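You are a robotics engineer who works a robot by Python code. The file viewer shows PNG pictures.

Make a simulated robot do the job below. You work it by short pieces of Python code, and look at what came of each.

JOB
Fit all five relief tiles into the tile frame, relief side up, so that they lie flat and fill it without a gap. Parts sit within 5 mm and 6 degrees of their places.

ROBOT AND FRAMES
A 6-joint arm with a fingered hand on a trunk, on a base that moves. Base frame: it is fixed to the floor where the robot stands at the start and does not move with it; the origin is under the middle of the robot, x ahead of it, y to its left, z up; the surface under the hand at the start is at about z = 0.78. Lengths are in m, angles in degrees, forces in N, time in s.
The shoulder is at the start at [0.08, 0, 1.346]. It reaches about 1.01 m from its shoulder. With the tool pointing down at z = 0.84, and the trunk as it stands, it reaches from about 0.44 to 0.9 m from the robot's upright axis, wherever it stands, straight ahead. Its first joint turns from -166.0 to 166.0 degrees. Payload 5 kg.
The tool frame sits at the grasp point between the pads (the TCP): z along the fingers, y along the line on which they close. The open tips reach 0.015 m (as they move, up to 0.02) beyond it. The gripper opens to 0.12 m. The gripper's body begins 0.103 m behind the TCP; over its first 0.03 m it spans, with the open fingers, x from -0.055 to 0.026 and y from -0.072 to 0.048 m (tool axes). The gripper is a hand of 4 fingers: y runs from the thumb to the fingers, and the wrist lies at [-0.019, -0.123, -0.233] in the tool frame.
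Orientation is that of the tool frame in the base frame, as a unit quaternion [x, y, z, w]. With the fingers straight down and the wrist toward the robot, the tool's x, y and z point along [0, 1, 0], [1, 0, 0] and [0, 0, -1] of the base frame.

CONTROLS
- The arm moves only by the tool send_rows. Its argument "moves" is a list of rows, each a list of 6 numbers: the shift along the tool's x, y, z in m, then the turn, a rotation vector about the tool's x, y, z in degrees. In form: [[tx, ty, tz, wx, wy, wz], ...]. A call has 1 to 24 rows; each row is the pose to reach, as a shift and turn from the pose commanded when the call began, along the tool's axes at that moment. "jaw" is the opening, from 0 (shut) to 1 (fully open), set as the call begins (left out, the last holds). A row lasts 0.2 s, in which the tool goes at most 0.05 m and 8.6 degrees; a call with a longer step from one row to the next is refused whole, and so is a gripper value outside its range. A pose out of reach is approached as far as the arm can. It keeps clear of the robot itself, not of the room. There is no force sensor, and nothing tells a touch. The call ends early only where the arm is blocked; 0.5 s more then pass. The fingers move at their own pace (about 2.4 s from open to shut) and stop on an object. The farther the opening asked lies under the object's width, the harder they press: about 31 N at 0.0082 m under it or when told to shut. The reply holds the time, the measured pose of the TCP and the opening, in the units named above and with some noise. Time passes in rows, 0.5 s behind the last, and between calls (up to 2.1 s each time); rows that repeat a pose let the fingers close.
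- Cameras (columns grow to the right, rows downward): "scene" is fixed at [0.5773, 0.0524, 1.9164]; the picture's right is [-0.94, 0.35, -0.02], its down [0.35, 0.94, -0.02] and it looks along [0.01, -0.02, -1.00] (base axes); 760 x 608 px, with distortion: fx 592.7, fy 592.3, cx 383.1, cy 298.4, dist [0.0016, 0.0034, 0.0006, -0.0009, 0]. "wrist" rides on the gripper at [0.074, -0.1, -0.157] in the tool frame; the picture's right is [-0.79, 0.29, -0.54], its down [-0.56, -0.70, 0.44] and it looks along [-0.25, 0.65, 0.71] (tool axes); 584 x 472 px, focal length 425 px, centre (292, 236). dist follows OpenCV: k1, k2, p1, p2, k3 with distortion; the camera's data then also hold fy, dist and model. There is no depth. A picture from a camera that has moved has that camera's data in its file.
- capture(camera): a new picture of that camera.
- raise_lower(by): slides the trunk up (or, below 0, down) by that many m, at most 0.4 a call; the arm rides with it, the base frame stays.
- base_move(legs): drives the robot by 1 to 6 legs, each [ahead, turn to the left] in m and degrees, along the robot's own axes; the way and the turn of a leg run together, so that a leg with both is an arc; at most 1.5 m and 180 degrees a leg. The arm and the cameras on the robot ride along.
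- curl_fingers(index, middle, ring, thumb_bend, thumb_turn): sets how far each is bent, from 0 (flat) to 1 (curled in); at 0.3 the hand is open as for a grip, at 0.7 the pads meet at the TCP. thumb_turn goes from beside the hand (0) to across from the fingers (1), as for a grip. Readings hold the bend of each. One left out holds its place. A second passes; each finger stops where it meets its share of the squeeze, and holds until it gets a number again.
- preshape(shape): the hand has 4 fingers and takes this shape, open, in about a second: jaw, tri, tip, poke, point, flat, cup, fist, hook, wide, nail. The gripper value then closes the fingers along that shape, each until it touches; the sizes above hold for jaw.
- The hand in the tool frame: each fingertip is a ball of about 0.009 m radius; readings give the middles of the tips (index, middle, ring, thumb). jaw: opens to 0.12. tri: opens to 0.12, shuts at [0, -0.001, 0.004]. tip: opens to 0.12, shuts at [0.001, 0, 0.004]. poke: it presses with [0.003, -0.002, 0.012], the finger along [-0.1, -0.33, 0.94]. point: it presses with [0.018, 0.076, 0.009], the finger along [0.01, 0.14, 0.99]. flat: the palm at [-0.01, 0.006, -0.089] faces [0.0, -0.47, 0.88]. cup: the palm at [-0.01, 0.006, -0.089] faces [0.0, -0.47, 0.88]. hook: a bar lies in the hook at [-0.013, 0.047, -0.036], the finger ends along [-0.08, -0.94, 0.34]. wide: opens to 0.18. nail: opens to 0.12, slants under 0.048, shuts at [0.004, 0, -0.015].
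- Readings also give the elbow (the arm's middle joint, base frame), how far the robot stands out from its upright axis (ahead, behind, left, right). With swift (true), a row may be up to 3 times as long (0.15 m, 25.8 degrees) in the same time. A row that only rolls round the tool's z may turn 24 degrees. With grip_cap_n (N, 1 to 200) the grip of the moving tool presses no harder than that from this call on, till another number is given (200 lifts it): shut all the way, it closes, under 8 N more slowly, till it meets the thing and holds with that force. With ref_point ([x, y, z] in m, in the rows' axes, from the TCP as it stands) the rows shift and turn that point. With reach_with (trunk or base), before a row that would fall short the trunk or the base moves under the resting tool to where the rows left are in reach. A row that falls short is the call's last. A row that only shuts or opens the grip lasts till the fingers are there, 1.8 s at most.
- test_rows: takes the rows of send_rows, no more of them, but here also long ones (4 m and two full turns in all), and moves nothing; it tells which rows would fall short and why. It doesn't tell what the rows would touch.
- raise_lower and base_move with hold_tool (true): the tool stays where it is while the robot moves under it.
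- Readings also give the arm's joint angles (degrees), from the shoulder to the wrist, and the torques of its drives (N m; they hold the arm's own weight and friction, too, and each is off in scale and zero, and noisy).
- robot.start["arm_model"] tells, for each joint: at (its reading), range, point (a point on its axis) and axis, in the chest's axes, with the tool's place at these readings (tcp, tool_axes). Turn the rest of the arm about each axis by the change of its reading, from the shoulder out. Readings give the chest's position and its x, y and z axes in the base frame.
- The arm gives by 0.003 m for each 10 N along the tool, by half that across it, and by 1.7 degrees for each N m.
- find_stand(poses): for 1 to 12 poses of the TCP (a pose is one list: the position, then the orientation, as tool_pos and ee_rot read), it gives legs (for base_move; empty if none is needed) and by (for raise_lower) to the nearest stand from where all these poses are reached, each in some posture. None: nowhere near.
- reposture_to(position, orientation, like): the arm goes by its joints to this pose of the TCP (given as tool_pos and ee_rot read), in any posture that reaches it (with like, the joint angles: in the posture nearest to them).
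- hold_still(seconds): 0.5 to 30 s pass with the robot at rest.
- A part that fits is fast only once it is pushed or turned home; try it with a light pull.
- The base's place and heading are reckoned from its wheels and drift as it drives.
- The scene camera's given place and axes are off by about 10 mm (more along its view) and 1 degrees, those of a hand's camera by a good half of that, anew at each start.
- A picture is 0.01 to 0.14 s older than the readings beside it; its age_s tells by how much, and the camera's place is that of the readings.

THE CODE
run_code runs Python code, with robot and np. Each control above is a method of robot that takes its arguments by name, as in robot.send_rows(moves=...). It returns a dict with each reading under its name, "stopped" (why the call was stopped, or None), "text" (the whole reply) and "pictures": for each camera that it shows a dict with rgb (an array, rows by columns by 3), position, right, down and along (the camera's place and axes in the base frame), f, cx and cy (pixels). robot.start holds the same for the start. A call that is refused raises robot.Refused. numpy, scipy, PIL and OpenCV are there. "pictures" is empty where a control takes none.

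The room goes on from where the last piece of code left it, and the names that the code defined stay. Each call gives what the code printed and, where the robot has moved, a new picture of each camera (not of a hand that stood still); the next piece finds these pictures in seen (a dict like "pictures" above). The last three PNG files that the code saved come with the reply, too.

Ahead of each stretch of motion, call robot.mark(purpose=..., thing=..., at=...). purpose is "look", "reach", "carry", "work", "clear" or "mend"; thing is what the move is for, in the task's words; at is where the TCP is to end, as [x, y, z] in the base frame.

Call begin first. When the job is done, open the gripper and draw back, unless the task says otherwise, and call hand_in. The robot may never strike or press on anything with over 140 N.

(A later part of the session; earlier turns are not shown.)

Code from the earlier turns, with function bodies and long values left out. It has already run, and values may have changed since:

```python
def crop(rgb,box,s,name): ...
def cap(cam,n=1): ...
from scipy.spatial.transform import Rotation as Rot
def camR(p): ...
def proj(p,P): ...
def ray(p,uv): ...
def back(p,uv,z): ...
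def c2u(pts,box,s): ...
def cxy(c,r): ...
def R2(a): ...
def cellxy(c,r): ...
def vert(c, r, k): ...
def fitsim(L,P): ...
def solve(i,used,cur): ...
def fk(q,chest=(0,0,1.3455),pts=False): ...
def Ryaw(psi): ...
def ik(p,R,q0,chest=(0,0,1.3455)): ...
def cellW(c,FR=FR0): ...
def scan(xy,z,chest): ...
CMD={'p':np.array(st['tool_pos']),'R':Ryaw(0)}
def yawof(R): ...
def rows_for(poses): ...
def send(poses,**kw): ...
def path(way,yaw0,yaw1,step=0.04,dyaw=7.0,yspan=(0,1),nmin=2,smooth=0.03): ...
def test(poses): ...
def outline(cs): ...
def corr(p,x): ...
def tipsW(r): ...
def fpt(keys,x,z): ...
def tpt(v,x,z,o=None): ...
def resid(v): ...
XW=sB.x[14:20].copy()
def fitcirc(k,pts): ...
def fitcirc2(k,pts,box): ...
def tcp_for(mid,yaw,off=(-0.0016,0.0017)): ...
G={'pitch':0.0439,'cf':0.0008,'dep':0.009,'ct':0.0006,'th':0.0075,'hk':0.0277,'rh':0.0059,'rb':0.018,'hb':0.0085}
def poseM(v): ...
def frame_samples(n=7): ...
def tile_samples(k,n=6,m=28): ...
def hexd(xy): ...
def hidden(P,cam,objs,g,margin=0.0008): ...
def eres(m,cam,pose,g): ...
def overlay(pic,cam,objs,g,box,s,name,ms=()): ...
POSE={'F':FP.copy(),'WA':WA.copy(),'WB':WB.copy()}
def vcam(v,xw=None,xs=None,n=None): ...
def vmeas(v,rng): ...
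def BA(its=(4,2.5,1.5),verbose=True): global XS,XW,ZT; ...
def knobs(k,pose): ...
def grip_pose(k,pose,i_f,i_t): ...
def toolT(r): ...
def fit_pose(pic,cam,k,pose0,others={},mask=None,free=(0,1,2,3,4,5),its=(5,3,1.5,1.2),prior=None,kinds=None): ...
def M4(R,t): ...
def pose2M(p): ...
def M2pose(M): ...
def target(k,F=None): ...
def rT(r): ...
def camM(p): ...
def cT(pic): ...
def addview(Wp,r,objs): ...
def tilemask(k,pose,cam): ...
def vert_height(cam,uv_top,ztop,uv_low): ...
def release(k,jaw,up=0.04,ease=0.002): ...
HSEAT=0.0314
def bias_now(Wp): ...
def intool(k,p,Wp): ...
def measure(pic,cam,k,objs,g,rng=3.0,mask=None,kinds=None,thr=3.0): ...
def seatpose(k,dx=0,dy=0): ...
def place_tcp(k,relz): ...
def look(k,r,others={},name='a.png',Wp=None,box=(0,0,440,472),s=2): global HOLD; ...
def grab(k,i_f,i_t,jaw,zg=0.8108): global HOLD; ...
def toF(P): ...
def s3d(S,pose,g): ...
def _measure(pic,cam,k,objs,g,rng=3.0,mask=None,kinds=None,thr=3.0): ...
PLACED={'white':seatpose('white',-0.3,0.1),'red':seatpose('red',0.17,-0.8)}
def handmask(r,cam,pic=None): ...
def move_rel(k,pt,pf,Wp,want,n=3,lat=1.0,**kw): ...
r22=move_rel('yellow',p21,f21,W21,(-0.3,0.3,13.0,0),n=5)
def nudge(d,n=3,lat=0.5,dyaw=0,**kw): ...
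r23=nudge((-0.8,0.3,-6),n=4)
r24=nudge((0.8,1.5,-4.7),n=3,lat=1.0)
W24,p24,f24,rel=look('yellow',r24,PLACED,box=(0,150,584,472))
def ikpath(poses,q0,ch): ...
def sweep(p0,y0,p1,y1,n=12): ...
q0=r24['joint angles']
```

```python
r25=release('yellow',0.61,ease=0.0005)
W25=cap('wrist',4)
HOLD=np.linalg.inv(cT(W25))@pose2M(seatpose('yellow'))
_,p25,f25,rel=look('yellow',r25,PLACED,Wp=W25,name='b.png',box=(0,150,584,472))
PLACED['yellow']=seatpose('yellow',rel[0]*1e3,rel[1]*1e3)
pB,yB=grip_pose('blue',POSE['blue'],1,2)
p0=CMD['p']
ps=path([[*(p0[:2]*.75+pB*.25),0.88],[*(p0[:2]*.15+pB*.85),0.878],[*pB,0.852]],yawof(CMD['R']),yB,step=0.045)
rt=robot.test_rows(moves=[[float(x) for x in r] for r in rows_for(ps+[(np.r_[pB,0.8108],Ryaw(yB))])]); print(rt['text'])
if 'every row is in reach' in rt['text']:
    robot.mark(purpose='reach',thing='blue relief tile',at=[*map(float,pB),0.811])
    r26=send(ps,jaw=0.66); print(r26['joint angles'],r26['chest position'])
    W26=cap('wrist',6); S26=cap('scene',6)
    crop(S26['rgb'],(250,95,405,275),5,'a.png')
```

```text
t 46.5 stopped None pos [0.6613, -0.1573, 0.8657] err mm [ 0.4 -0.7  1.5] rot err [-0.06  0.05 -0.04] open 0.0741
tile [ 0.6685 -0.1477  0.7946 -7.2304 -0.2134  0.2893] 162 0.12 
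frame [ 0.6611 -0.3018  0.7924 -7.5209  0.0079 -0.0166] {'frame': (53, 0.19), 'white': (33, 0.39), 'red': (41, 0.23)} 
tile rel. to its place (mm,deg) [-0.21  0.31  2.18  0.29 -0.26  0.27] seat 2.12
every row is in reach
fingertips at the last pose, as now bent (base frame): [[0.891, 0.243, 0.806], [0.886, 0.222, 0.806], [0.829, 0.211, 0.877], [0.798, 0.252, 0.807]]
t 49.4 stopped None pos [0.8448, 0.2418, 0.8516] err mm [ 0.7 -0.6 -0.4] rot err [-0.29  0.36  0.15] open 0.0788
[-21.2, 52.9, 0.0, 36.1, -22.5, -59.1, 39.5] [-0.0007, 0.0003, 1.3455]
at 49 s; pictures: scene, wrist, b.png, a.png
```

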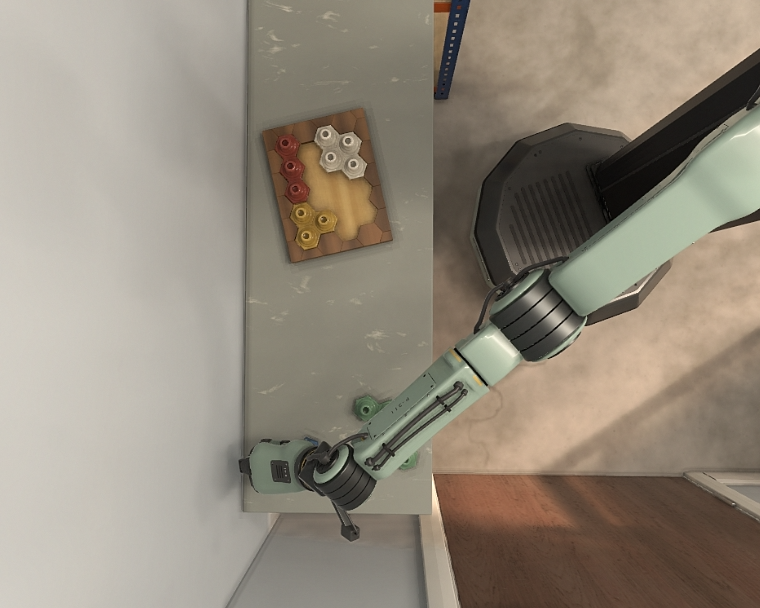

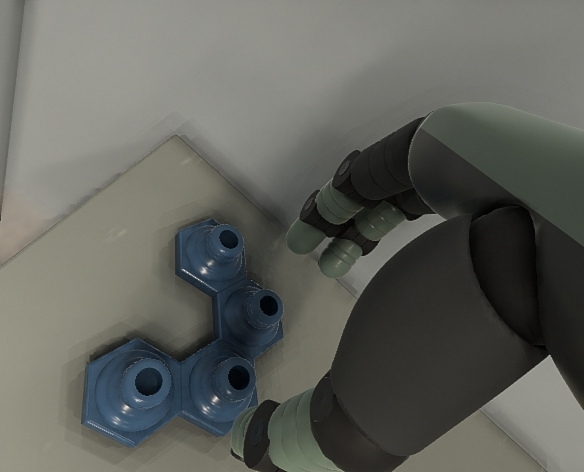

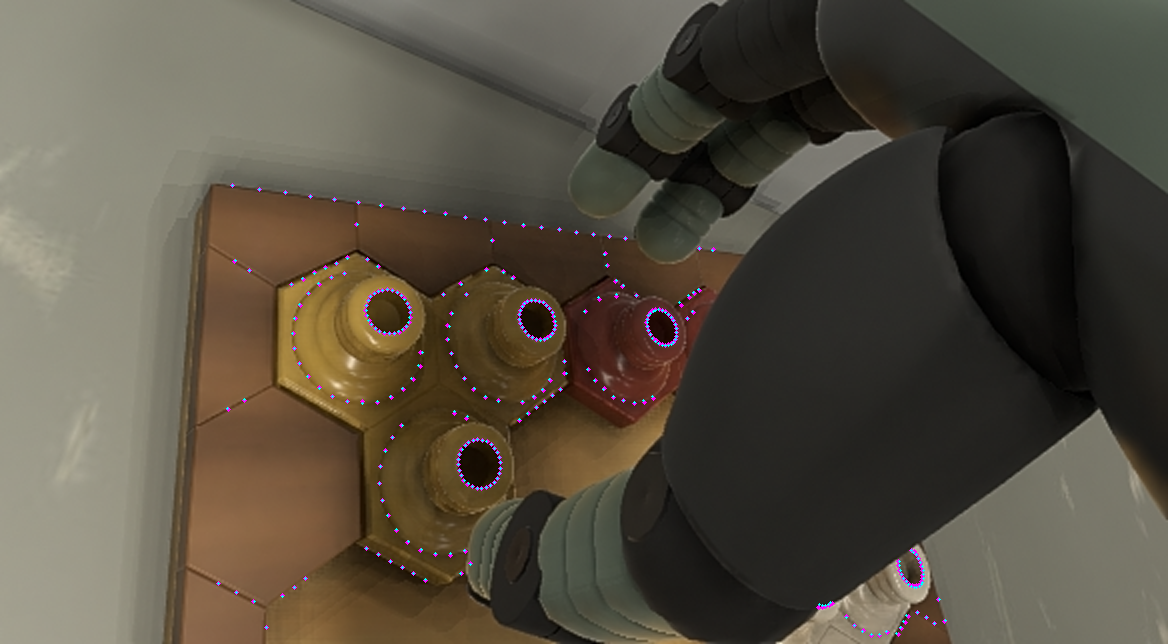

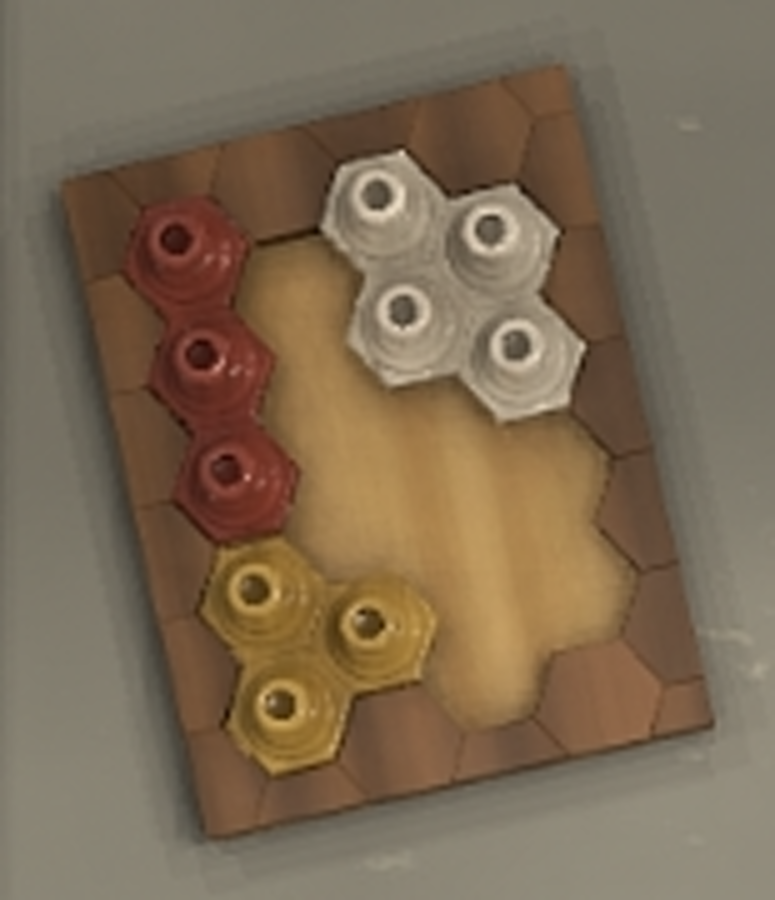

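```python
c=corr(W26,XW); p,m,e=fit_pose(W26,c,'blue',POSE['blue'],mask=handmask(r26,c),free=(0,1,2,3),its=(6,4,2,1.2)); print(p.round(4),(p-POSE['blue']).round(4),len(m[0]),e, bias_now(W26)*1e3)
if e<0.25 and np.abs(p-POSE['blue'])[:3].max()<0.004:
    POSE['blue'][[0,1,3]]=p[[0,1,3]]
    r27,W27,p27=grab('blue',1,2,0.35,zg=0.8110); print(r27['joint angles'],r27['chest position'])
```

```text
[ 0.848   0.2616  0.7834 77.864   0.      0.    ] [-0.0012  0.0012  0.0006 -0.0565  0.      0.    ] 243 0.12703985801274043 [-1.35158636 -0.38065052  1.22910752]
t 50.6 stopped None pos [0.8415, 0.244, 0.8119] err mm [-1.4  0.4  0.9] rot err [-0.14  0.18  0.21] open 0.0788
[[ 37.7  46.1   0.1]
 [ -0.1  24.    0.2]
 [  0.1 -19.9   0.4]
 [ 38.2 -41.6   0.5]] 236 0.13683243304006118
t 52.3 stopped None pos [0.8419, 0.244, 0.8123] err mm [-1.   0.4  1.3] rot err [-0.18 -0.14  0.21] open 0.0541
[[0.0123, 0.0354, 0.0047], [-0.0118, 0.0371, 0.0046], [-0.0324, -0.0069, -0.0737], [-0.0001, -0.0383, 0.0029]]
[ 0.8465  0.2622  0.7814 76.9239  0.1713  0.155 ] [[ 37.3  44.9   0.8]
 [ -0.2  22.1   0.8]
 [  0.7 -21.7   0.6]
 [ 39.2 -42.8   0.4]] 223 0.13386782296497163
[-21.4, 56.8, 0.0, 20.8, -26.3, -48.5, 45.7] [-0.0008, 0.0003, 1.3455]
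at 52 s; pictures: scene, wrist, a.png
```

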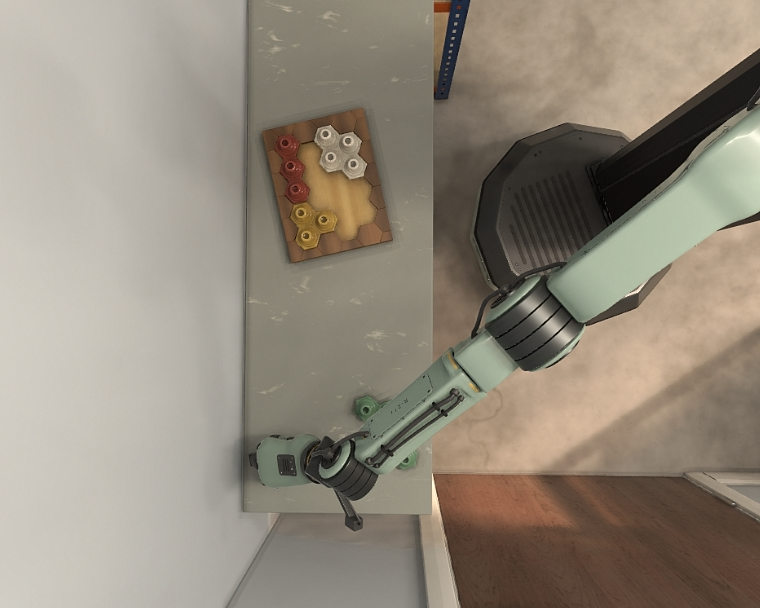

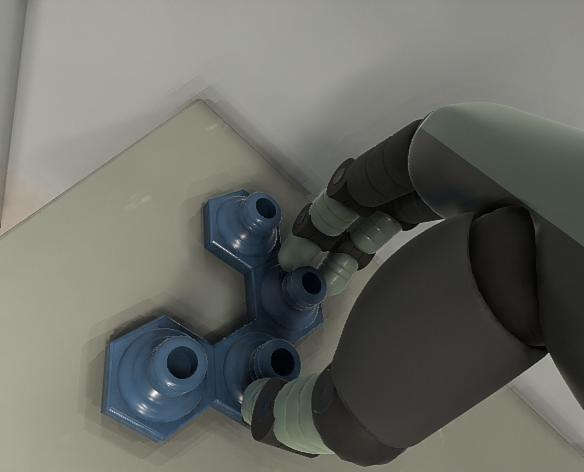

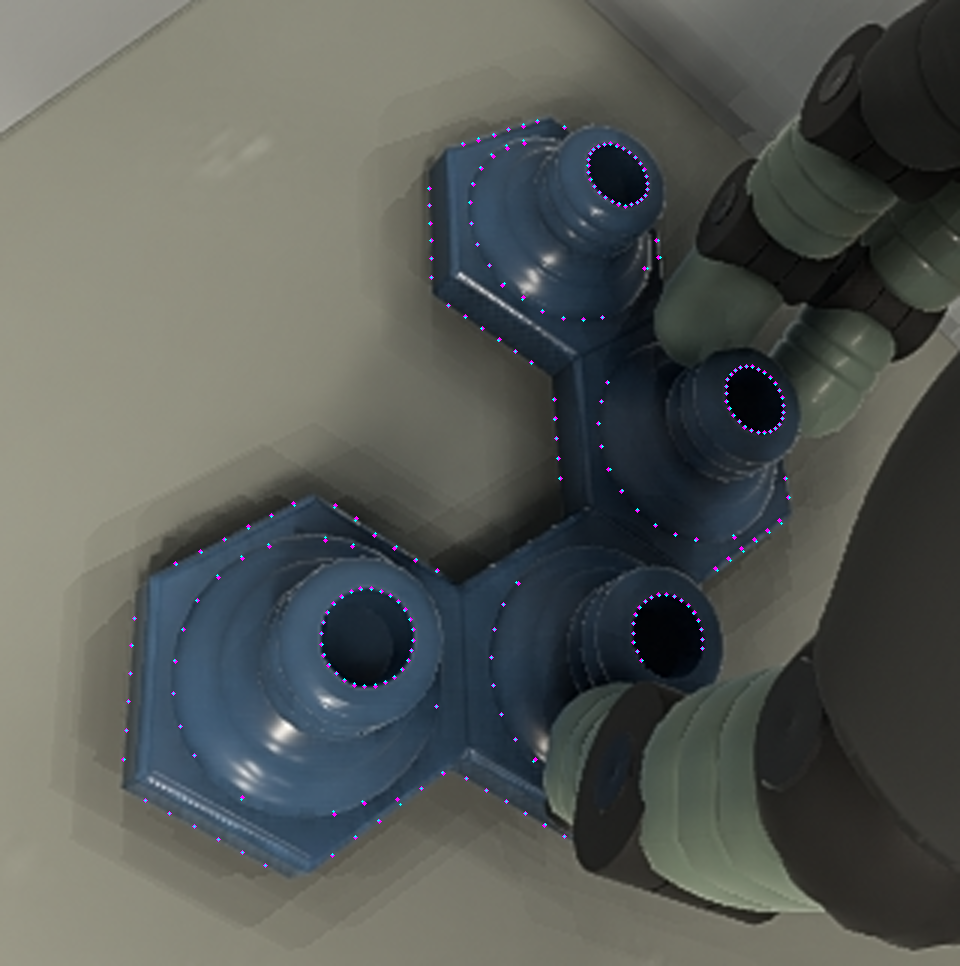

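```python
tg,yw=place_tcp('blue',19); print(tg,yw)
robot.mark(purpose='carry',thing='blue relief tile',at=[float(a) for a in tg-[0,0,.017]])
r28=robot.raise_lower(by=0.045); print(r28['tool_pos'],r28['chest position'],r28['fingertips'],r28['stopped'])
CMD['p']=CMD['p']+[0,0,r28['chest position'][2]-r27['chest position'][2]]
W28=cap('wrist',4); c=corr(W28,XW); p28,m,e=fit_pose(W28,c,'blue',M2pose(cT(W28)@HOLD),mask=handmask(r28,c)); print(p28.round(4),intool('blue',p28,W28),len(m[0]),e,bias_now(W28)*1e3)
HOLD=np.linalg.inv(cT(W28))@pose2M(p28)
overlay(W28,c,{'blue':p28},G,(60,150,380,472),3,'a.png',[('blue',m)])
```

```text
[ 0.56551255 -0.15828521  0.84118945] -96.29126198329233
[0.8421, 0.242, 0.8554] [0.0001, 0.0005, 1.3905] [[0.0123, 0.0354, 0.0047], [-0.0117, 0.0351, 0.0055], [-0.0335, -0.0062, -0.0777], [-0.0003, -0.037, 0.003]] None
[ 0.8479  0.2609  0.8246 76.5859 -1.0694  1.8586] [[ 37.2  45.8   3.1]
 [ -0.2  22.8   1.7]
 [  1.  -21.    0.7]
 [ 39.6 -41.9   1.1]] 226 0.14324095449427143 [ 0.58519018 -0.81781224 -0.40093132]
at 53 s; pictures: scene, wrist, a.png
```

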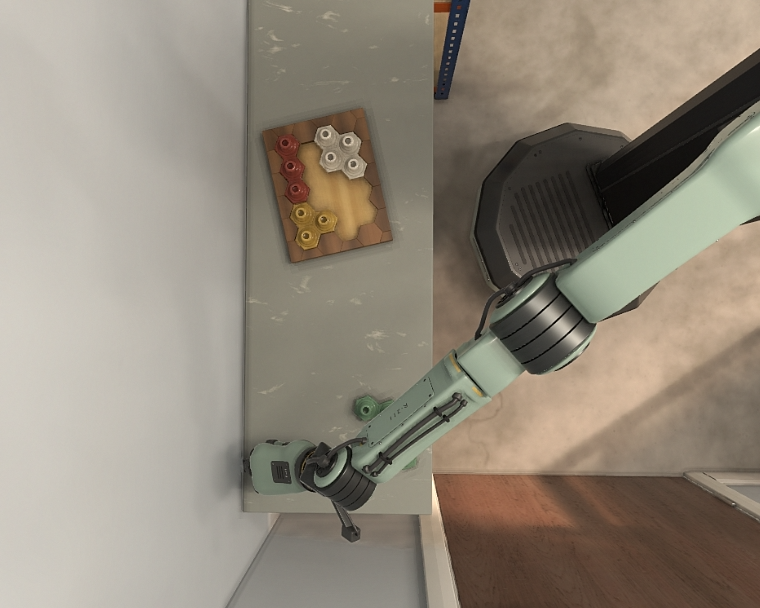

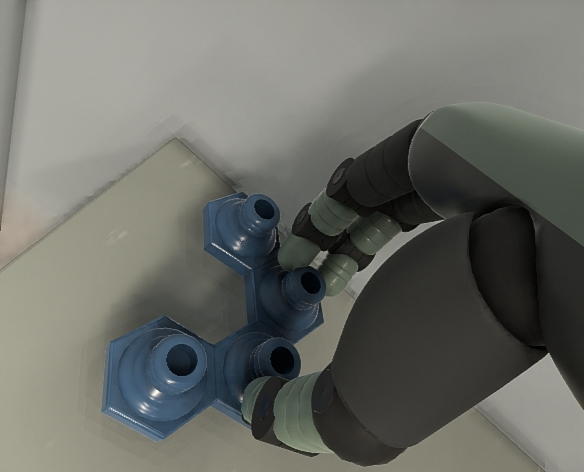

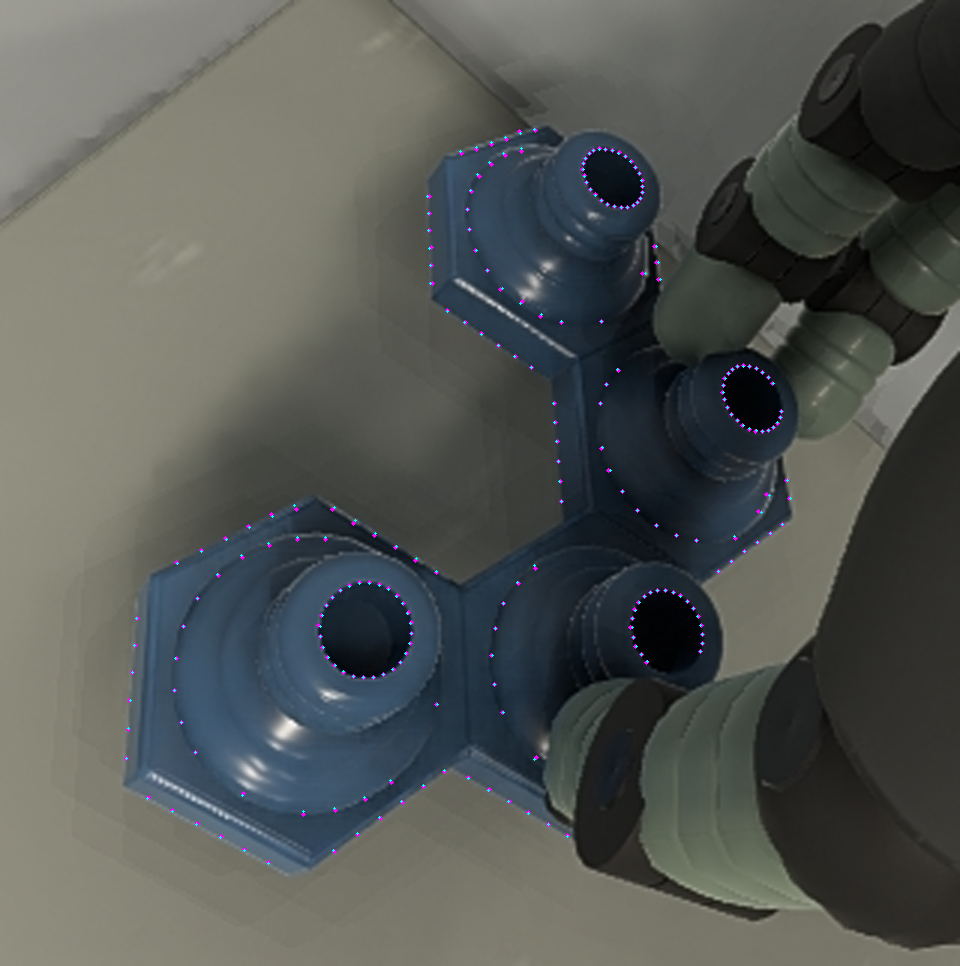

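```python
def carry(k,relz,dyaw_turns=0,zc=0.872,lift=None,step=0.035,dyaw=6):
    T=target(k)@np.linalg.inv(HOLD); tg=T[:3,3]+[0,0,relz/1e3]; yw=yawof(T[:3,:3]); p0=CMD['p']
    tilt=Rot.from_matrix(T[:3,:3]@Ryaw(yw).T).as_rotvec()
    way=([p0+[0,0,lift]] if lift else [])+[[*(p0[:2]*.8+tg[:2]*.2),zc],[*(p0[:2]*.08+tg[:2]*.92),zc],[*tg[:2],zc-0.012],tg]
    ps=path(way,yawof(CMD['R']),yw+360*dyaw_turns,step=step,dyaw=dyaw,yspan=(.04,.84),smooth=0.02); n=len(ps)
    return [(p,Rot.from_rotvec(tilt*min(1,(i+1)/n/.8)).as_matrix()@R) for i,(p,R) in enumerate(ps)]
ps=carry('blue',21)
rt=robot.test_rows(moves=[[float(x) for x in r] for r in rows_for(ps)]); print(len(ps),rt['text'])
if 'every row is in reach' in rt['text']:
    r29=send(ps); print(r29['fingertips'],r29['joint angles'],r29['chest position'])
    W29,p29,f29,rel=look('blue',r29,PLACED,box=(0,0,584,472))
```

```text
20 every row is in reach
fingertips at the last pose, as now bent (base frame): [[0.573, -0.195, 0.841], [0.549, -0.193, 0.84], [0.531, -0.147, 0.922], [0.569, -0.121, 0.841]]
t 57.8 stopped None pos [0.5634, -0.1587, 0.8436] err mm [-2.1 -1.3 -0.1] rot err [-0.05  0.28 -0.01] open 0.0527
[[0.0123, 0.0354, 0.0047], [-0.0117, 0.0351, 0.0055], [-0.0327, -0.0051, -0.0783], [-0.0003, -0.037, 0.003]] [3.4, 14.5, 0.0, 93.6, -40.0, -104.9, 81.1] [-0.0002, 0.0002, 1.3905]
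tile [ 0.5838 -0.1612  0.8136 -8.0122  0.8869  1.6402] 225 0.15 
frame [ 0.6629 -0.3016  0.7917 -7.4922  0.1011  0.0151] {'frame': (121, 0.17), 'white': (91, 0.19), 'red': (118, 0.2), 'yellow': (97, 0.24)} 
tile rel. to its place (mm,deg) [-1.84 -2.69 21.59 -0.52  0.57  1.71] seat 2.12
at 58 s; pictures: scene, wrist, a.png
```

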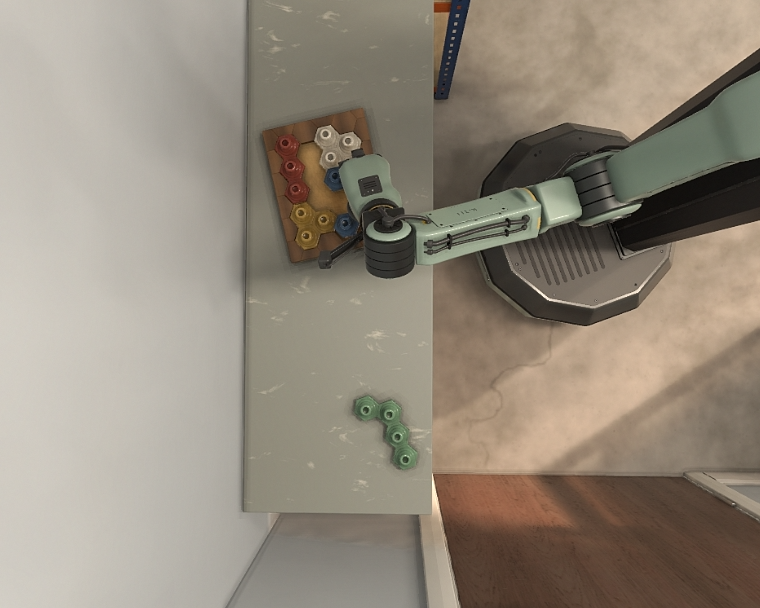

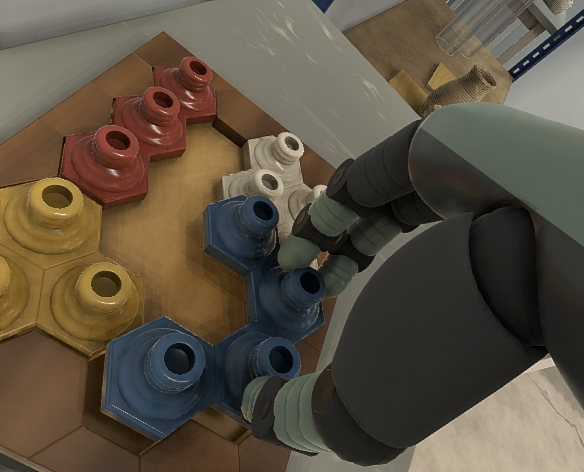

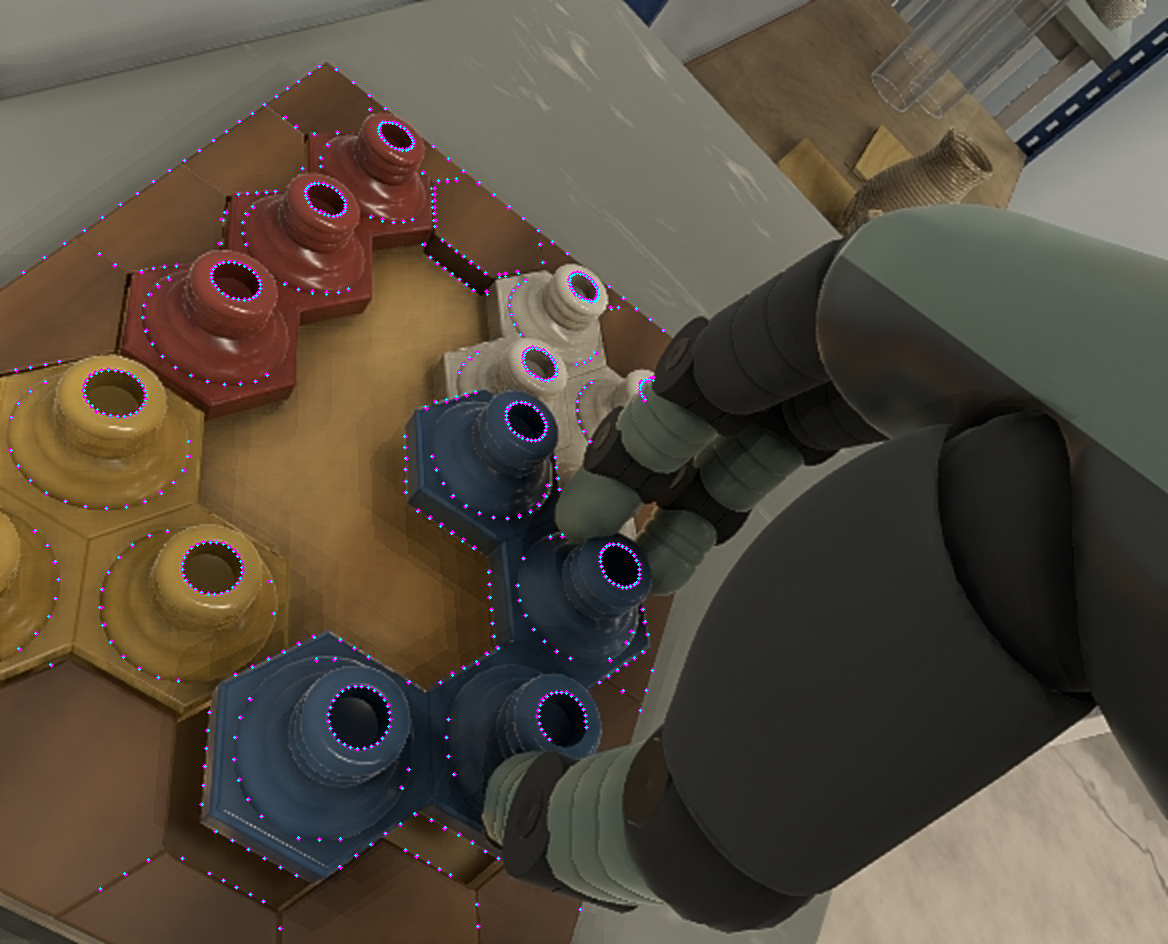

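```python
print(intool('blue',p29,W29))
r30=move_rel('blue',p29,f29,W29,(-0.35,-0.6,14.5,0),n=4)
W30,p30,f30,rel=look('blue',r30,PLACED,box=(0,0,584,472)); print(intool('blue',p30,W30))
```

```text
[[ 37.2  46.    4.6]
 [  0.1  22.7   2. ]
 [  1.8 -21.1   0.5]
 [ 40.5 -41.6   1.6]]
move [ 0.84  2.13 -7.68] [-0.78 -1.63  0.52]
t 58.8 stopped None pos [0.5657, -0.1554, 0.8356] err mm [-0.6 -0.1 -0.5] rot err [ 0.07  0.33 -0.18] open 0.0527
tile [ 0.5854 -0.1592  0.8064 -7.5681  0.1268 -0.0013] 222 0.16 
frame [ 0.6623 -0.3019  0.7928 -7.4517  0.0374 -0.036 ] {'frame': (98, 0.21), 'white': (78, 0.14), 'red': (116, 0.23), 'yellow': (100, 0.24)} 
tile rel. to its place (mm,deg) [ 0.14  0.06 13.55 -0.12  0.08  0.05] seat 2.12
[[ 37.1  46.    4.8]
 [  0.1  22.7   2.1]
 [  1.7 -21.1   0.6]
 [ 40.5 -41.6   1.8]]
at 59 s; pictures: scene, wrist, a.png
```

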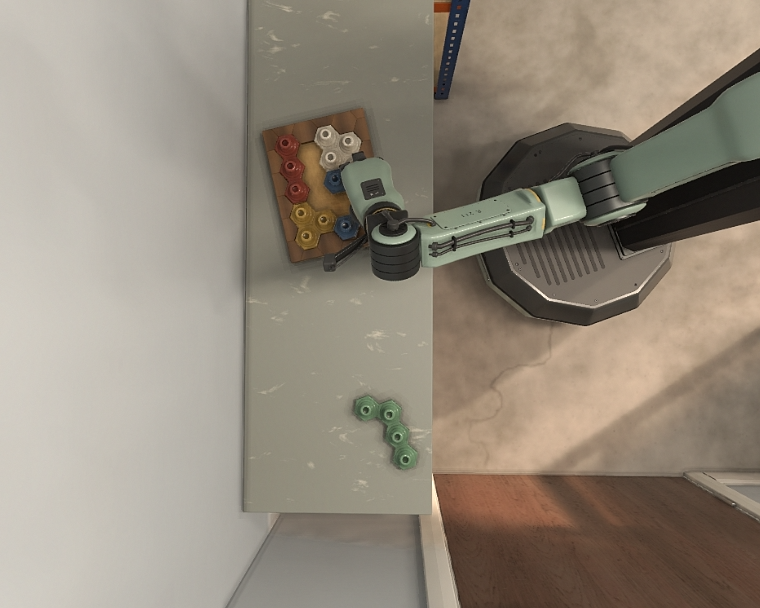

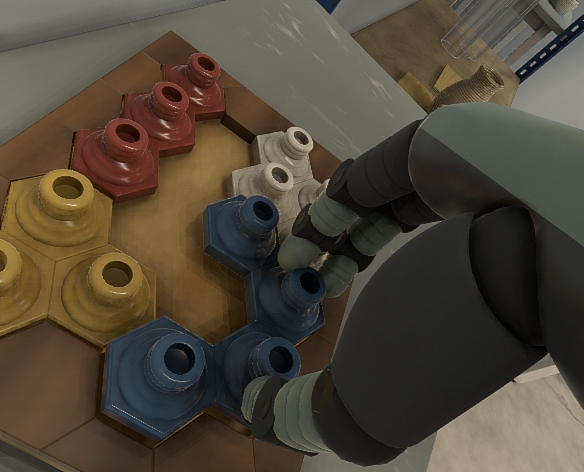

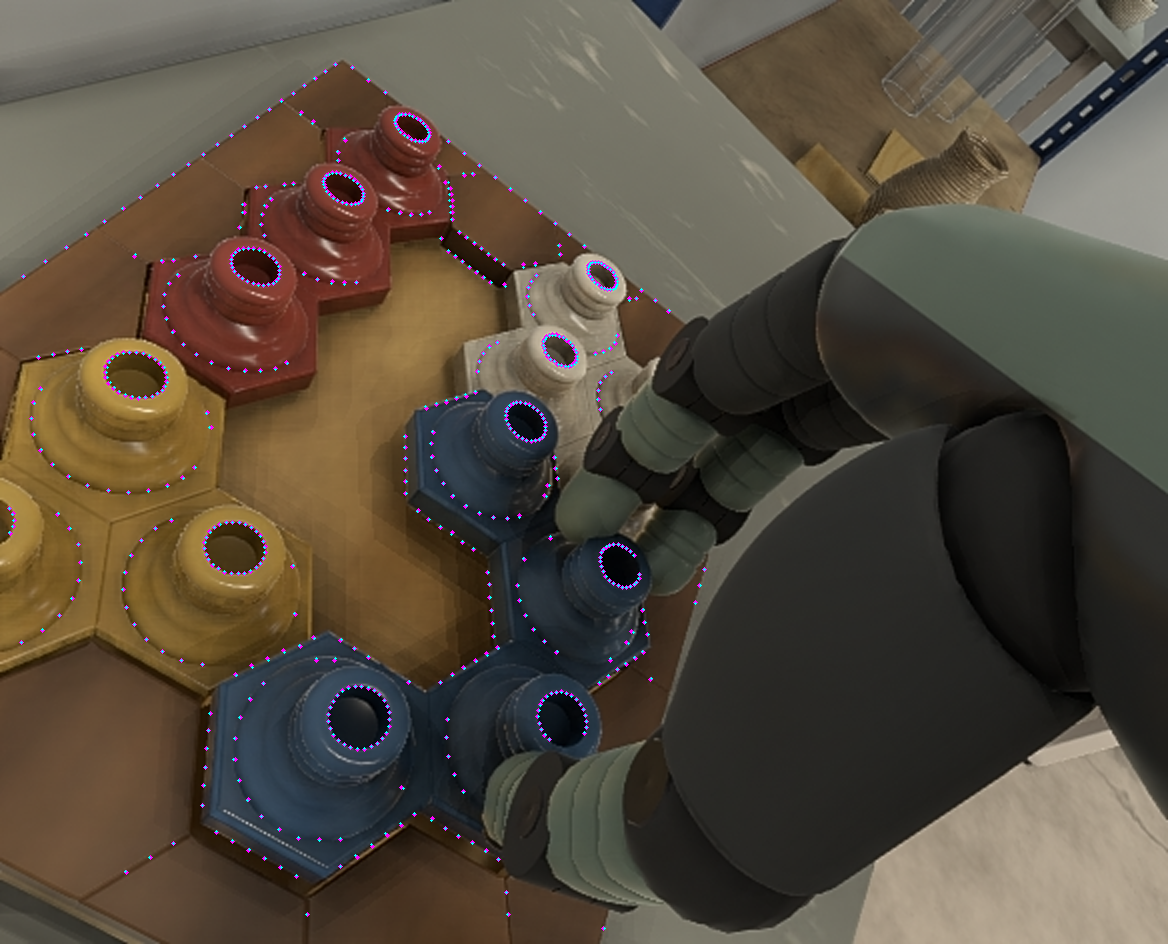

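```python
r31=nudge((0,0,-7),n=4)
W31,p31,f31,rel=look('blue',r31,PLACED,name='b.png',box=(0,0,584,472),s=1.5); print(intool('blue',p31,W31))
if rel[2]<0.008 and np.abs(rel[4:]).max()<1.5:
    r32=nudge((0.7*(-0.4-rel[0]*1e3),0.7*(0.2-rel[1]*1e3),1.7-rel[2]*1e3),n=3,lat=1.0)
    W32,p32,f32,rel=look('blue',r32,PLACED,box=(0,0,584,472)); print(intool('blue',p32,W32),r32['fingertips'],r32['joint torques'],r31['joint torques'])
```

```text
t 60.0 stopped None pos [0.5656, -0.1554, 0.8306] err mm [-0.7 -0.1  1.5] rot err [ 0.07  0.33 -0.18] open 0.0527
tile [ 0.5848 -0.1592  0.7991 -7.6273 -0.0106  0.0746] 211 0.15 
frame [ 0.6616 -0.302   0.7923 -7.507   0.0102  0.0211] {'frame': (92, 0.15), 'white': (82, 0.19), 'red': (121, 0.23), 'yellow': (102, 0.25)} 
tile rel. to its place (mm,deg) [ 0.13  0.02  6.73 -0.12 -0.03  0.05] seat 2.12
[[ 37.1  46.1   4.8]
 [  0.   22.8   2.1]
 [  1.7 -21.    0.7]
 [ 40.4 -41.5   1.9]]
t 60.8 stopped None pos [0.5653, -0.1548, 0.8254] err mm [-0.7  0.3  1.4] rot err [ 0.06  0.11 -0.17] open 0.053
tile [ 0.5849 -0.1585  0.7951 -6.9405 -0.1359  0.0432] 204 0.17 
frame [ 0.6625 -0.3018  0.7929 -7.4799  0.041   0.0591] {'frame': (90, 0.18), 'white': (84, 0.11), 'red': (116, 0.22), 'yellow': (102, 0.26)} 
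tile rel. to its place (mm,deg) [-0.66  0.4   2.    0.54 -0.17 -0.04] seat 2.12
[[ 37.8  45.5   4.7]
 [  0.5  22.7   2.2]
 [  1.6 -21.1   0.8]
 [ 40.1 -42.1   2. ]] [[0.0122, 0.0355, 0.0048], [-0.01, 0.0362, 0.0052], [-0.0327, -0.0051, -0.0783], [-0.0003, -0.037, 0.003]] [0.86, 15.19, -0.7, 6.75, -1.55, 0.59, -0.09] [1.46, 16.59, 0.05, 7.27, -1.76, 0.84, -0.02]
at 61 s; pictures: scene, wrist, b.png, a.png
```

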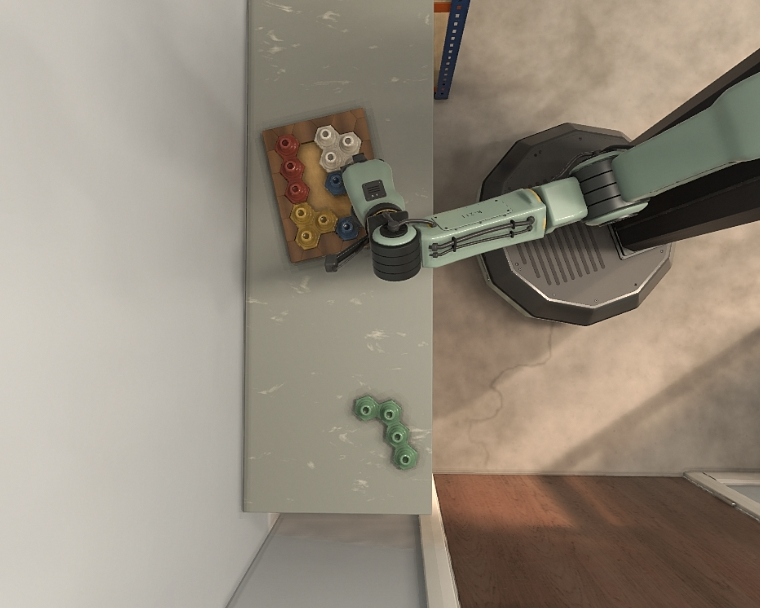

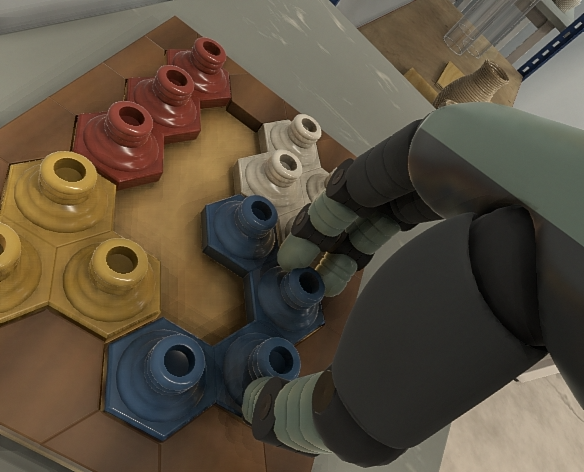

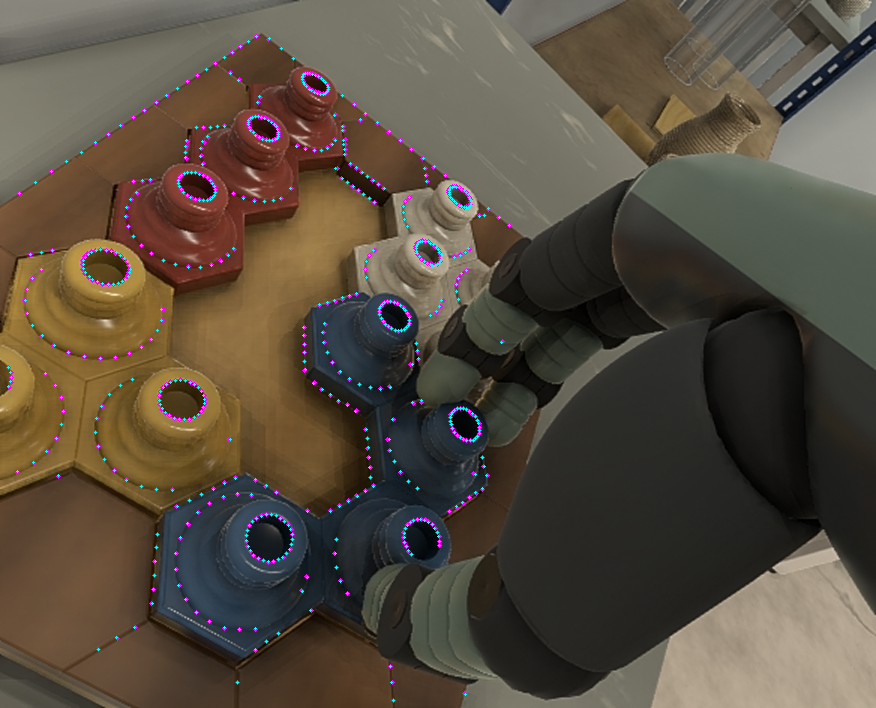

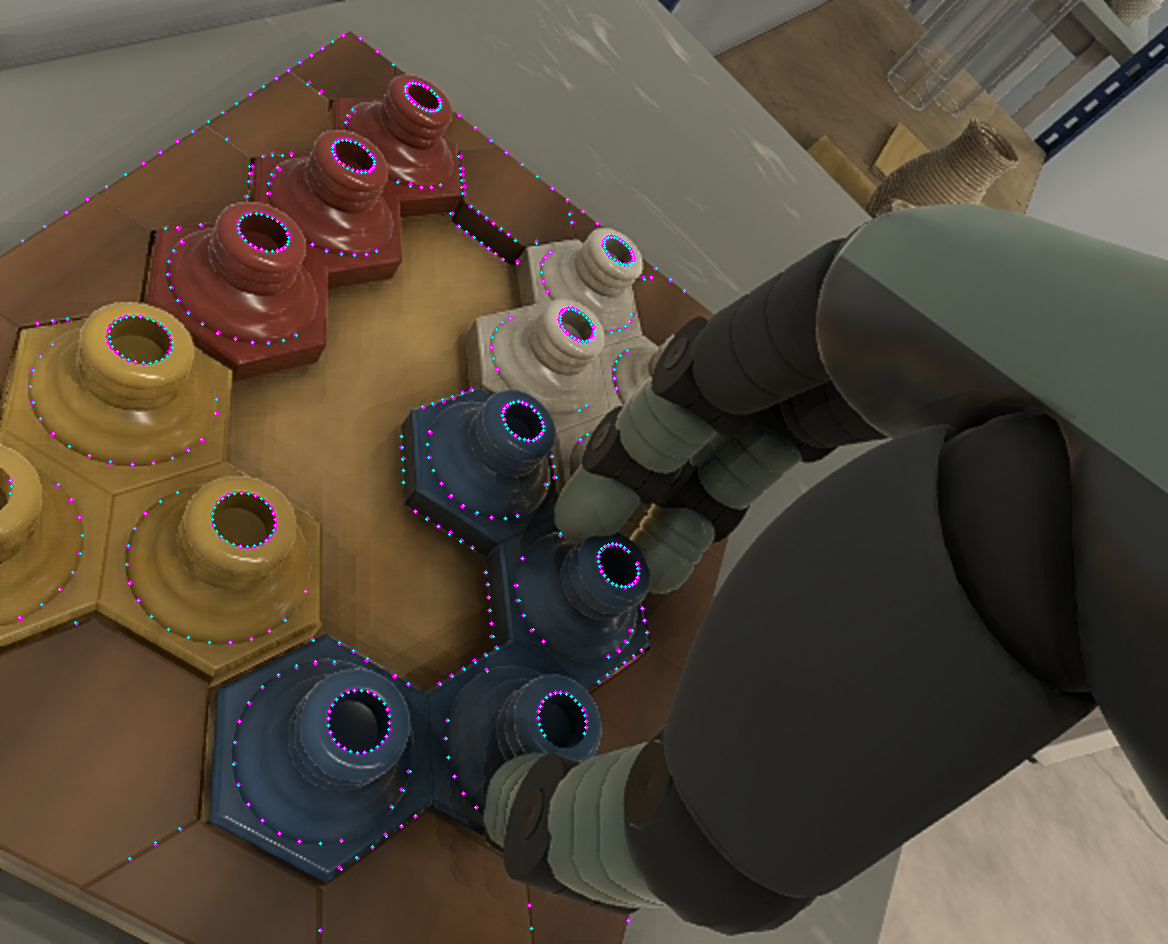

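```python
pG,yG=grip_pose('green',POSE['green'],1,2); pl,yl=grip_pose('green',seatpose('green'),1,2); print(pG,yG,pl,yl)
a=ikpath(sweep(CMD['p']+[0,0,.04],-97,[*pG,0.87],yG)+[(np.r_[pG,0.811],Ryaw(yG))],r32['joint angles'],1.3905)
b=ikpath(sweep([*pG,0.87],yG,[*pl,0.87],yl,16)+[(np.r_[pl,0.823],Ryaw(yl))],a[-2,:7],1.3905)
print(a[[0,6,-2,-1]].round(0)); print(b.round(0))
ok=max(a[:,7].max(),b[:,7].max())<1
if ok:
    r33=release('blue',0.58,ease=0.0005)
    W33=cap('wrist',6)
    HOLD=np.linalg.inv(cT(W33))@pose2M(seatpose('blue',-.6,.4))
    _,p33,f33,rel=look('blue',r33,PLACED,Wp=W33,name='b.png',box=(0,0,584,472))
    PLACED['blue']=M2pose(target('blue')@pose2M(np.r_[rel[:2],HSEAT-G['hk'],rel[3],0,0]))
    K=knobs('green',POSE['green']); pG=tcp_for((K[1]+K[2])[:2]/2,yG,(-0.0003,0.0))
    p0=CMD['p']; tilt=Rot.from_matrix(CMD['R']@Ryaw(yawof(CMD['R'])).T).as_rotvec()
    ps=path([[*(p0[:2]*.75+pG*.25),0.875],[*(p0[:2]*.12+pG*.88),0.868],[*pG,0.84]],yawof(CMD['R']),yG,step=0.045); n=len(ps)
    ps=[(p,Rot.from_rotvec(tilt*max(0,1-(i+1)/n/.6)).as_matrix()@R) for i,(p,R) in enumerate(ps)]
    test(ps)
    robot.mark(purpose='reach',thing='green relief tile',at=[*map(float,pG),0.811])
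    r34=send(ps,jaw=0.55); print(r34['fingertips'])
    W34=cap('wrist',6); S34=cap('scene',6)
    crop(S34['rgb'],(250,95,405,275),5,'a.png')
```

```text
[0.65495255 0.25584552] -90.52841192488744 [ 0.63495059 -0.21298845] 82.47229772716953
[[   4.   16.    0.   95.  -39. -109.   79.    0.]
 [ -20.   26.    0.   79.  -38. -115.   99.   37.]
 [ -34.   50.    0.   38.  -31. -108.  120.    0.]
 [ -34.   57.    0.   12.  -30.  -91.  130.   19.]]
[[ -34.   50.    0.   38.  -31. -108.  120.    0.]
 [ -33.   40.    0.   57.  -36. -108.  104.    0.]
 [ -31.   32.    0.   71.  -38. -105.   89.    0.]
 [ -27.   26.    0.   81.  -37. -100.   74.    0.]
 [ -23.   20.    0.   90.  -34.  -94.   61.    0.]
 [ -18.   16.    0.   96.  -28.  -87.   46.    0.]
 [ -12.   13.    0.  101.  -20.  -82.   31.    0.]
 [  -5.   11.    0.  103.   -9.  -78.   14.    0.]
 [   2.   11.    0.  103.    2.  -77.   -4.    0.]
 [   9.   13.    0.  101.   14.  -79.  -21.    0.]
 [  15.   16.    0.   97.   23.  -83.  -37.    0.]
 [  20.   20.    0.   91.   30.  -88.  -52.    0.]
 [  24.   25.    0.   83.   35.  -94.  -65.    0.]
 [  27.   30.    0.   74.   38.  -99.  -79.    0.]
 [  30.   37.    0.   63.   38. -104.  -93.    0.]
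 [  31.   44.    0.   49.   35. -106. -108.    0.]
 [  31.   46.    0.   37.   34.  -98. -113.    0.]]
at 61 s; pictures: none, as the robot has not moved
```

```python
r33=release('blue',0.58,ease=0.0005)
W33=cap('wrist',6)
HOLD=np.linalg.inv(cT(W33))@pose2M(seatpose('blue',-.6,.4))
_,p33,f33,rel=look('blue',r33,PLACED,Wp=W33,name='b.png',box=(0,0,584,472))
PLACED['blue']=M2pose(target('blue')@pose2M(np.r_[rel[:2],HSEAT-G['hk'],rel[3],0,0]))
pG,yG=grip_pose('green',POSE['green'],2,1); print(pG,yG)
p0=CMD['p']; tilt=Rot.from_matrix(CMD['R']@Ryaw(yawof(CMD['R'])).T).as_rotvec()
ps=path([[*(p0[:2]*.75+pG*.25),0.872],[*(p0[:2]*.15+pG*.85),0.868],[*pG,0.852]],yawof(CMD['R']),yG,step=0.045,dyaw=8.45); n=len(ps)
ps=[(p,Rot.from_rotvec(tilt*max(0,1-(i+1)/n/.9)).as_matrix()@R) for i,(p,R) in enumerate(ps)]
print(n)
rt=robot.test_rows(moves=[[float(x) for x in r] for r in rows_for(ps)]); print(rt['text'])
print(np.array(rows_for(ps))[-4:].round(3))
```

```text
t 63.3 stopped None pos [0.5653, -0.1552, 0.8649] err mm [-0.7 -0.1  0.4] rot err [ 0.06  0.11 -0.17] open 0.0704
tile [ 0.5839 -0.1583  0.7938 -7.0827 -0.1035  0.165 ] 243 0.13 
frame [ 0.6616 -0.3016  0.7915 -7.539   0.0659  0.0855] {'frame': (132, 0.18), 'white': (120, 0.14), 'red': (120, 0.19), 'yellow': (104, 0.21)} 
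tile rel. to its place (mm,deg) [-0.86  0.4   2.02  0.46 -0.18  0.06] seat 2.12
[0.65433044 0.25345116] 89.47158807511258
24
would fall short: row 23, 24 (row 23: the arm is stretched; short by 0.008 m and 168.0 degrees; another posture of the arm reaches the last pose; with reach_with the robot looks for a place from which the rows are in reach)
fingertips at the last pose, as now bent (base frame): [[0.643, 0.297, 0.847], [0.665, 0.297, 0.847], [0.687, 0.245, 0.918], [0.653, 0.208, 0.849]]
[[   0.045   -0.375   -0.008    4.51     2.302 -166.684]
 [   0.047   -0.394   -0.004    4.65     2.813 -174.929]
 [   0.048   -0.408   -0.001   -4.563   -3.133  178.298]
 [   0.049   -0.415    0.001   -4.392   -3.205  174.998]]
at 63 s; pictures: scene, wrist, b.png
```

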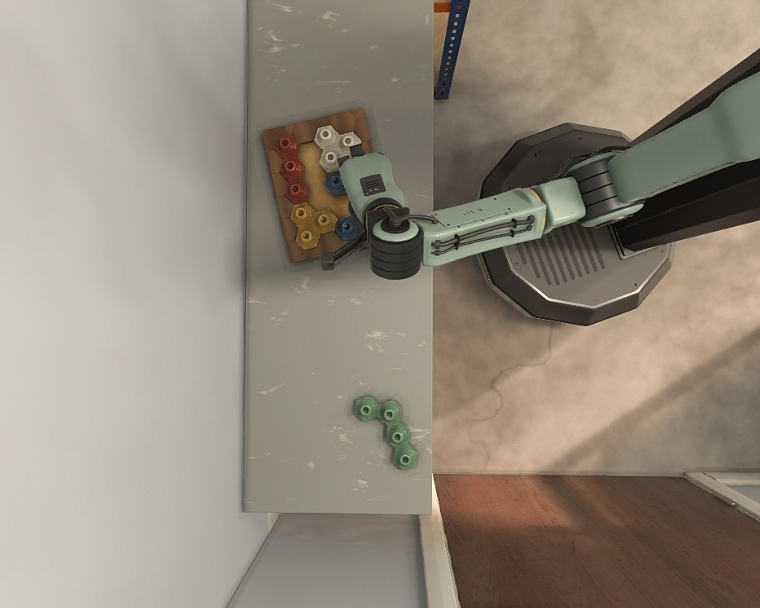

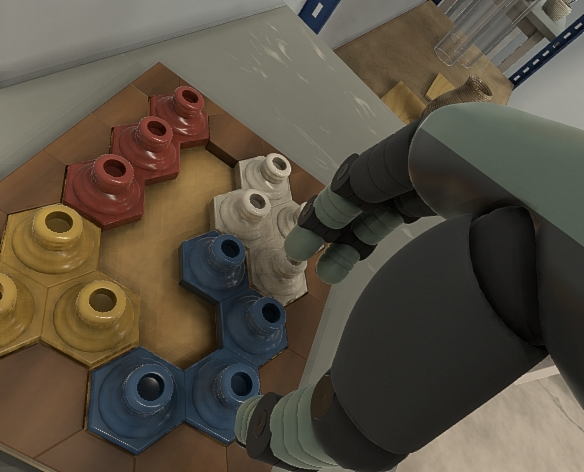

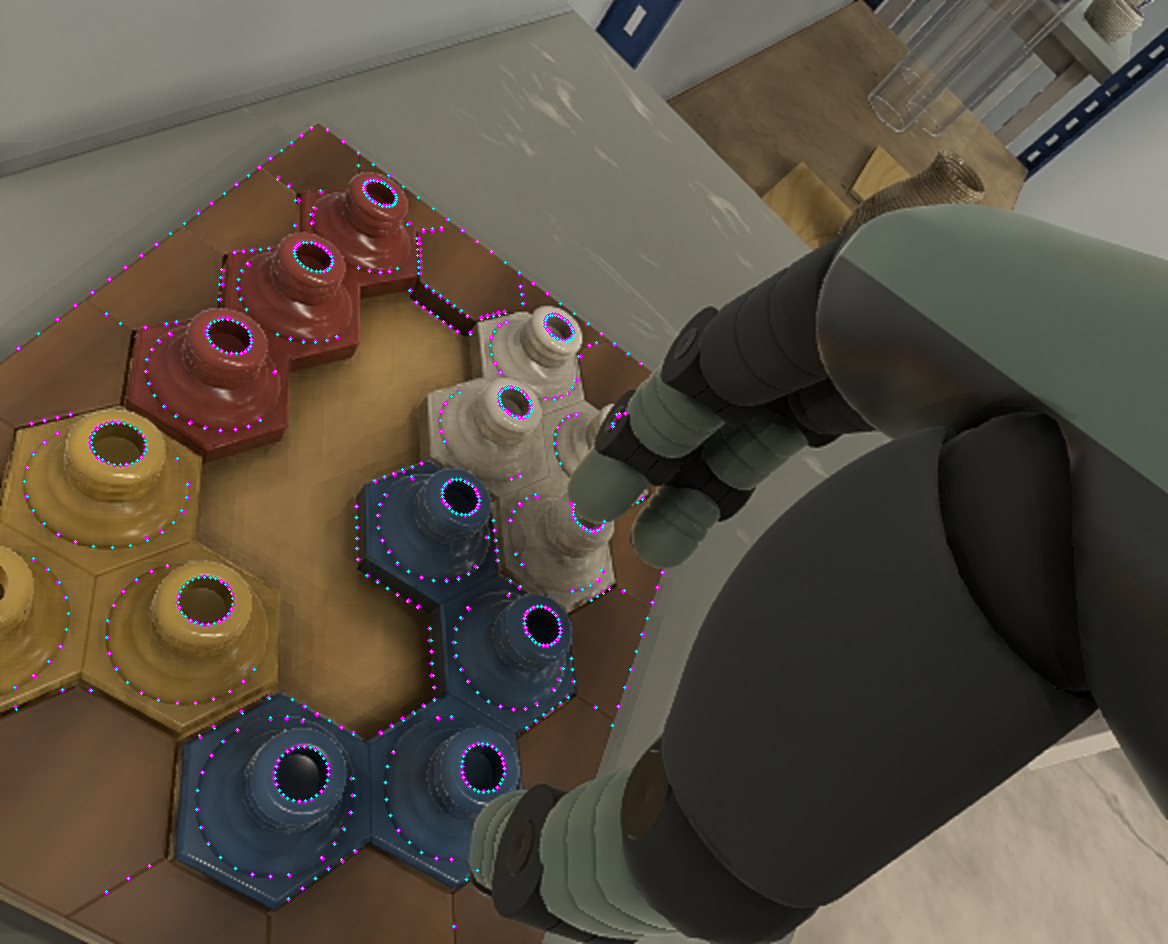

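```python
def rows_for(poses):
    out=[]; prev=np.zeros(3)
    for p,R in poses:
        rv=np.degrees(Rot.from_matrix(CMD['R'].T@R).as_rotvec()); a=np.linalg.norm(rv)
        if a>90:
            alt=rv*(a-360)/a
            if np.linalg.norm(alt-prev)<np.linalg.norm(rv-prev): rv=alt
        prev=rv; out.append([*(CMD['R'].T@(p-CMD['p'])),*rv])
    return out
rw=np.array(rows_for(ps)); print(np.linalg.norm(np.diff(np.vstack([np.zeros(6),rw])[:,3:],axis=0),axis=1).max())
rt=robot.test_rows(moves=[[float(x) for x in r] for r in rw]); print(rt['text'])
if 'every row is in reach' in rt['text']:
    robot.mark(purpose='reach',thing='green relief tile',at=[*map(float,pG),0.811])
    r34=send(ps,jaw=0.61); print(r34['fingertips'],r34['joint angles'])
    W34=cap('wrist',6); S34=cap('scene',6)
    crop(S34['rgb'],(250,95,405,275),5,'a.png')
```

```text
8.262055511859979
every row is in reach
fingertips at the last pose, as now bent (base frame): [[0.643, 0.297, 0.847], [0.665, 0.297, 0.847], [0.687, 0.245, 0.918], [0.653, 0.208, 0.849]]
t 68.6 stopped None pos [0.6541, 0.2531, 0.8514] err mm [-0.2 -0.4 -0.6] rot err [-0.   -0.11  0.07] open 0.0726
[[0.0115, 0.0446, 0.0051], [-0.0113, 0.0463, 0.0048], [-0.0327, -0.0083, -0.066], [-0.0001, -0.0465, 0.003]] [-12.3, 34.7, 0.0, 63.0, 36.0, -88.5, -75.2]
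at 69 s; pictures: scene, wrist, a.png
```

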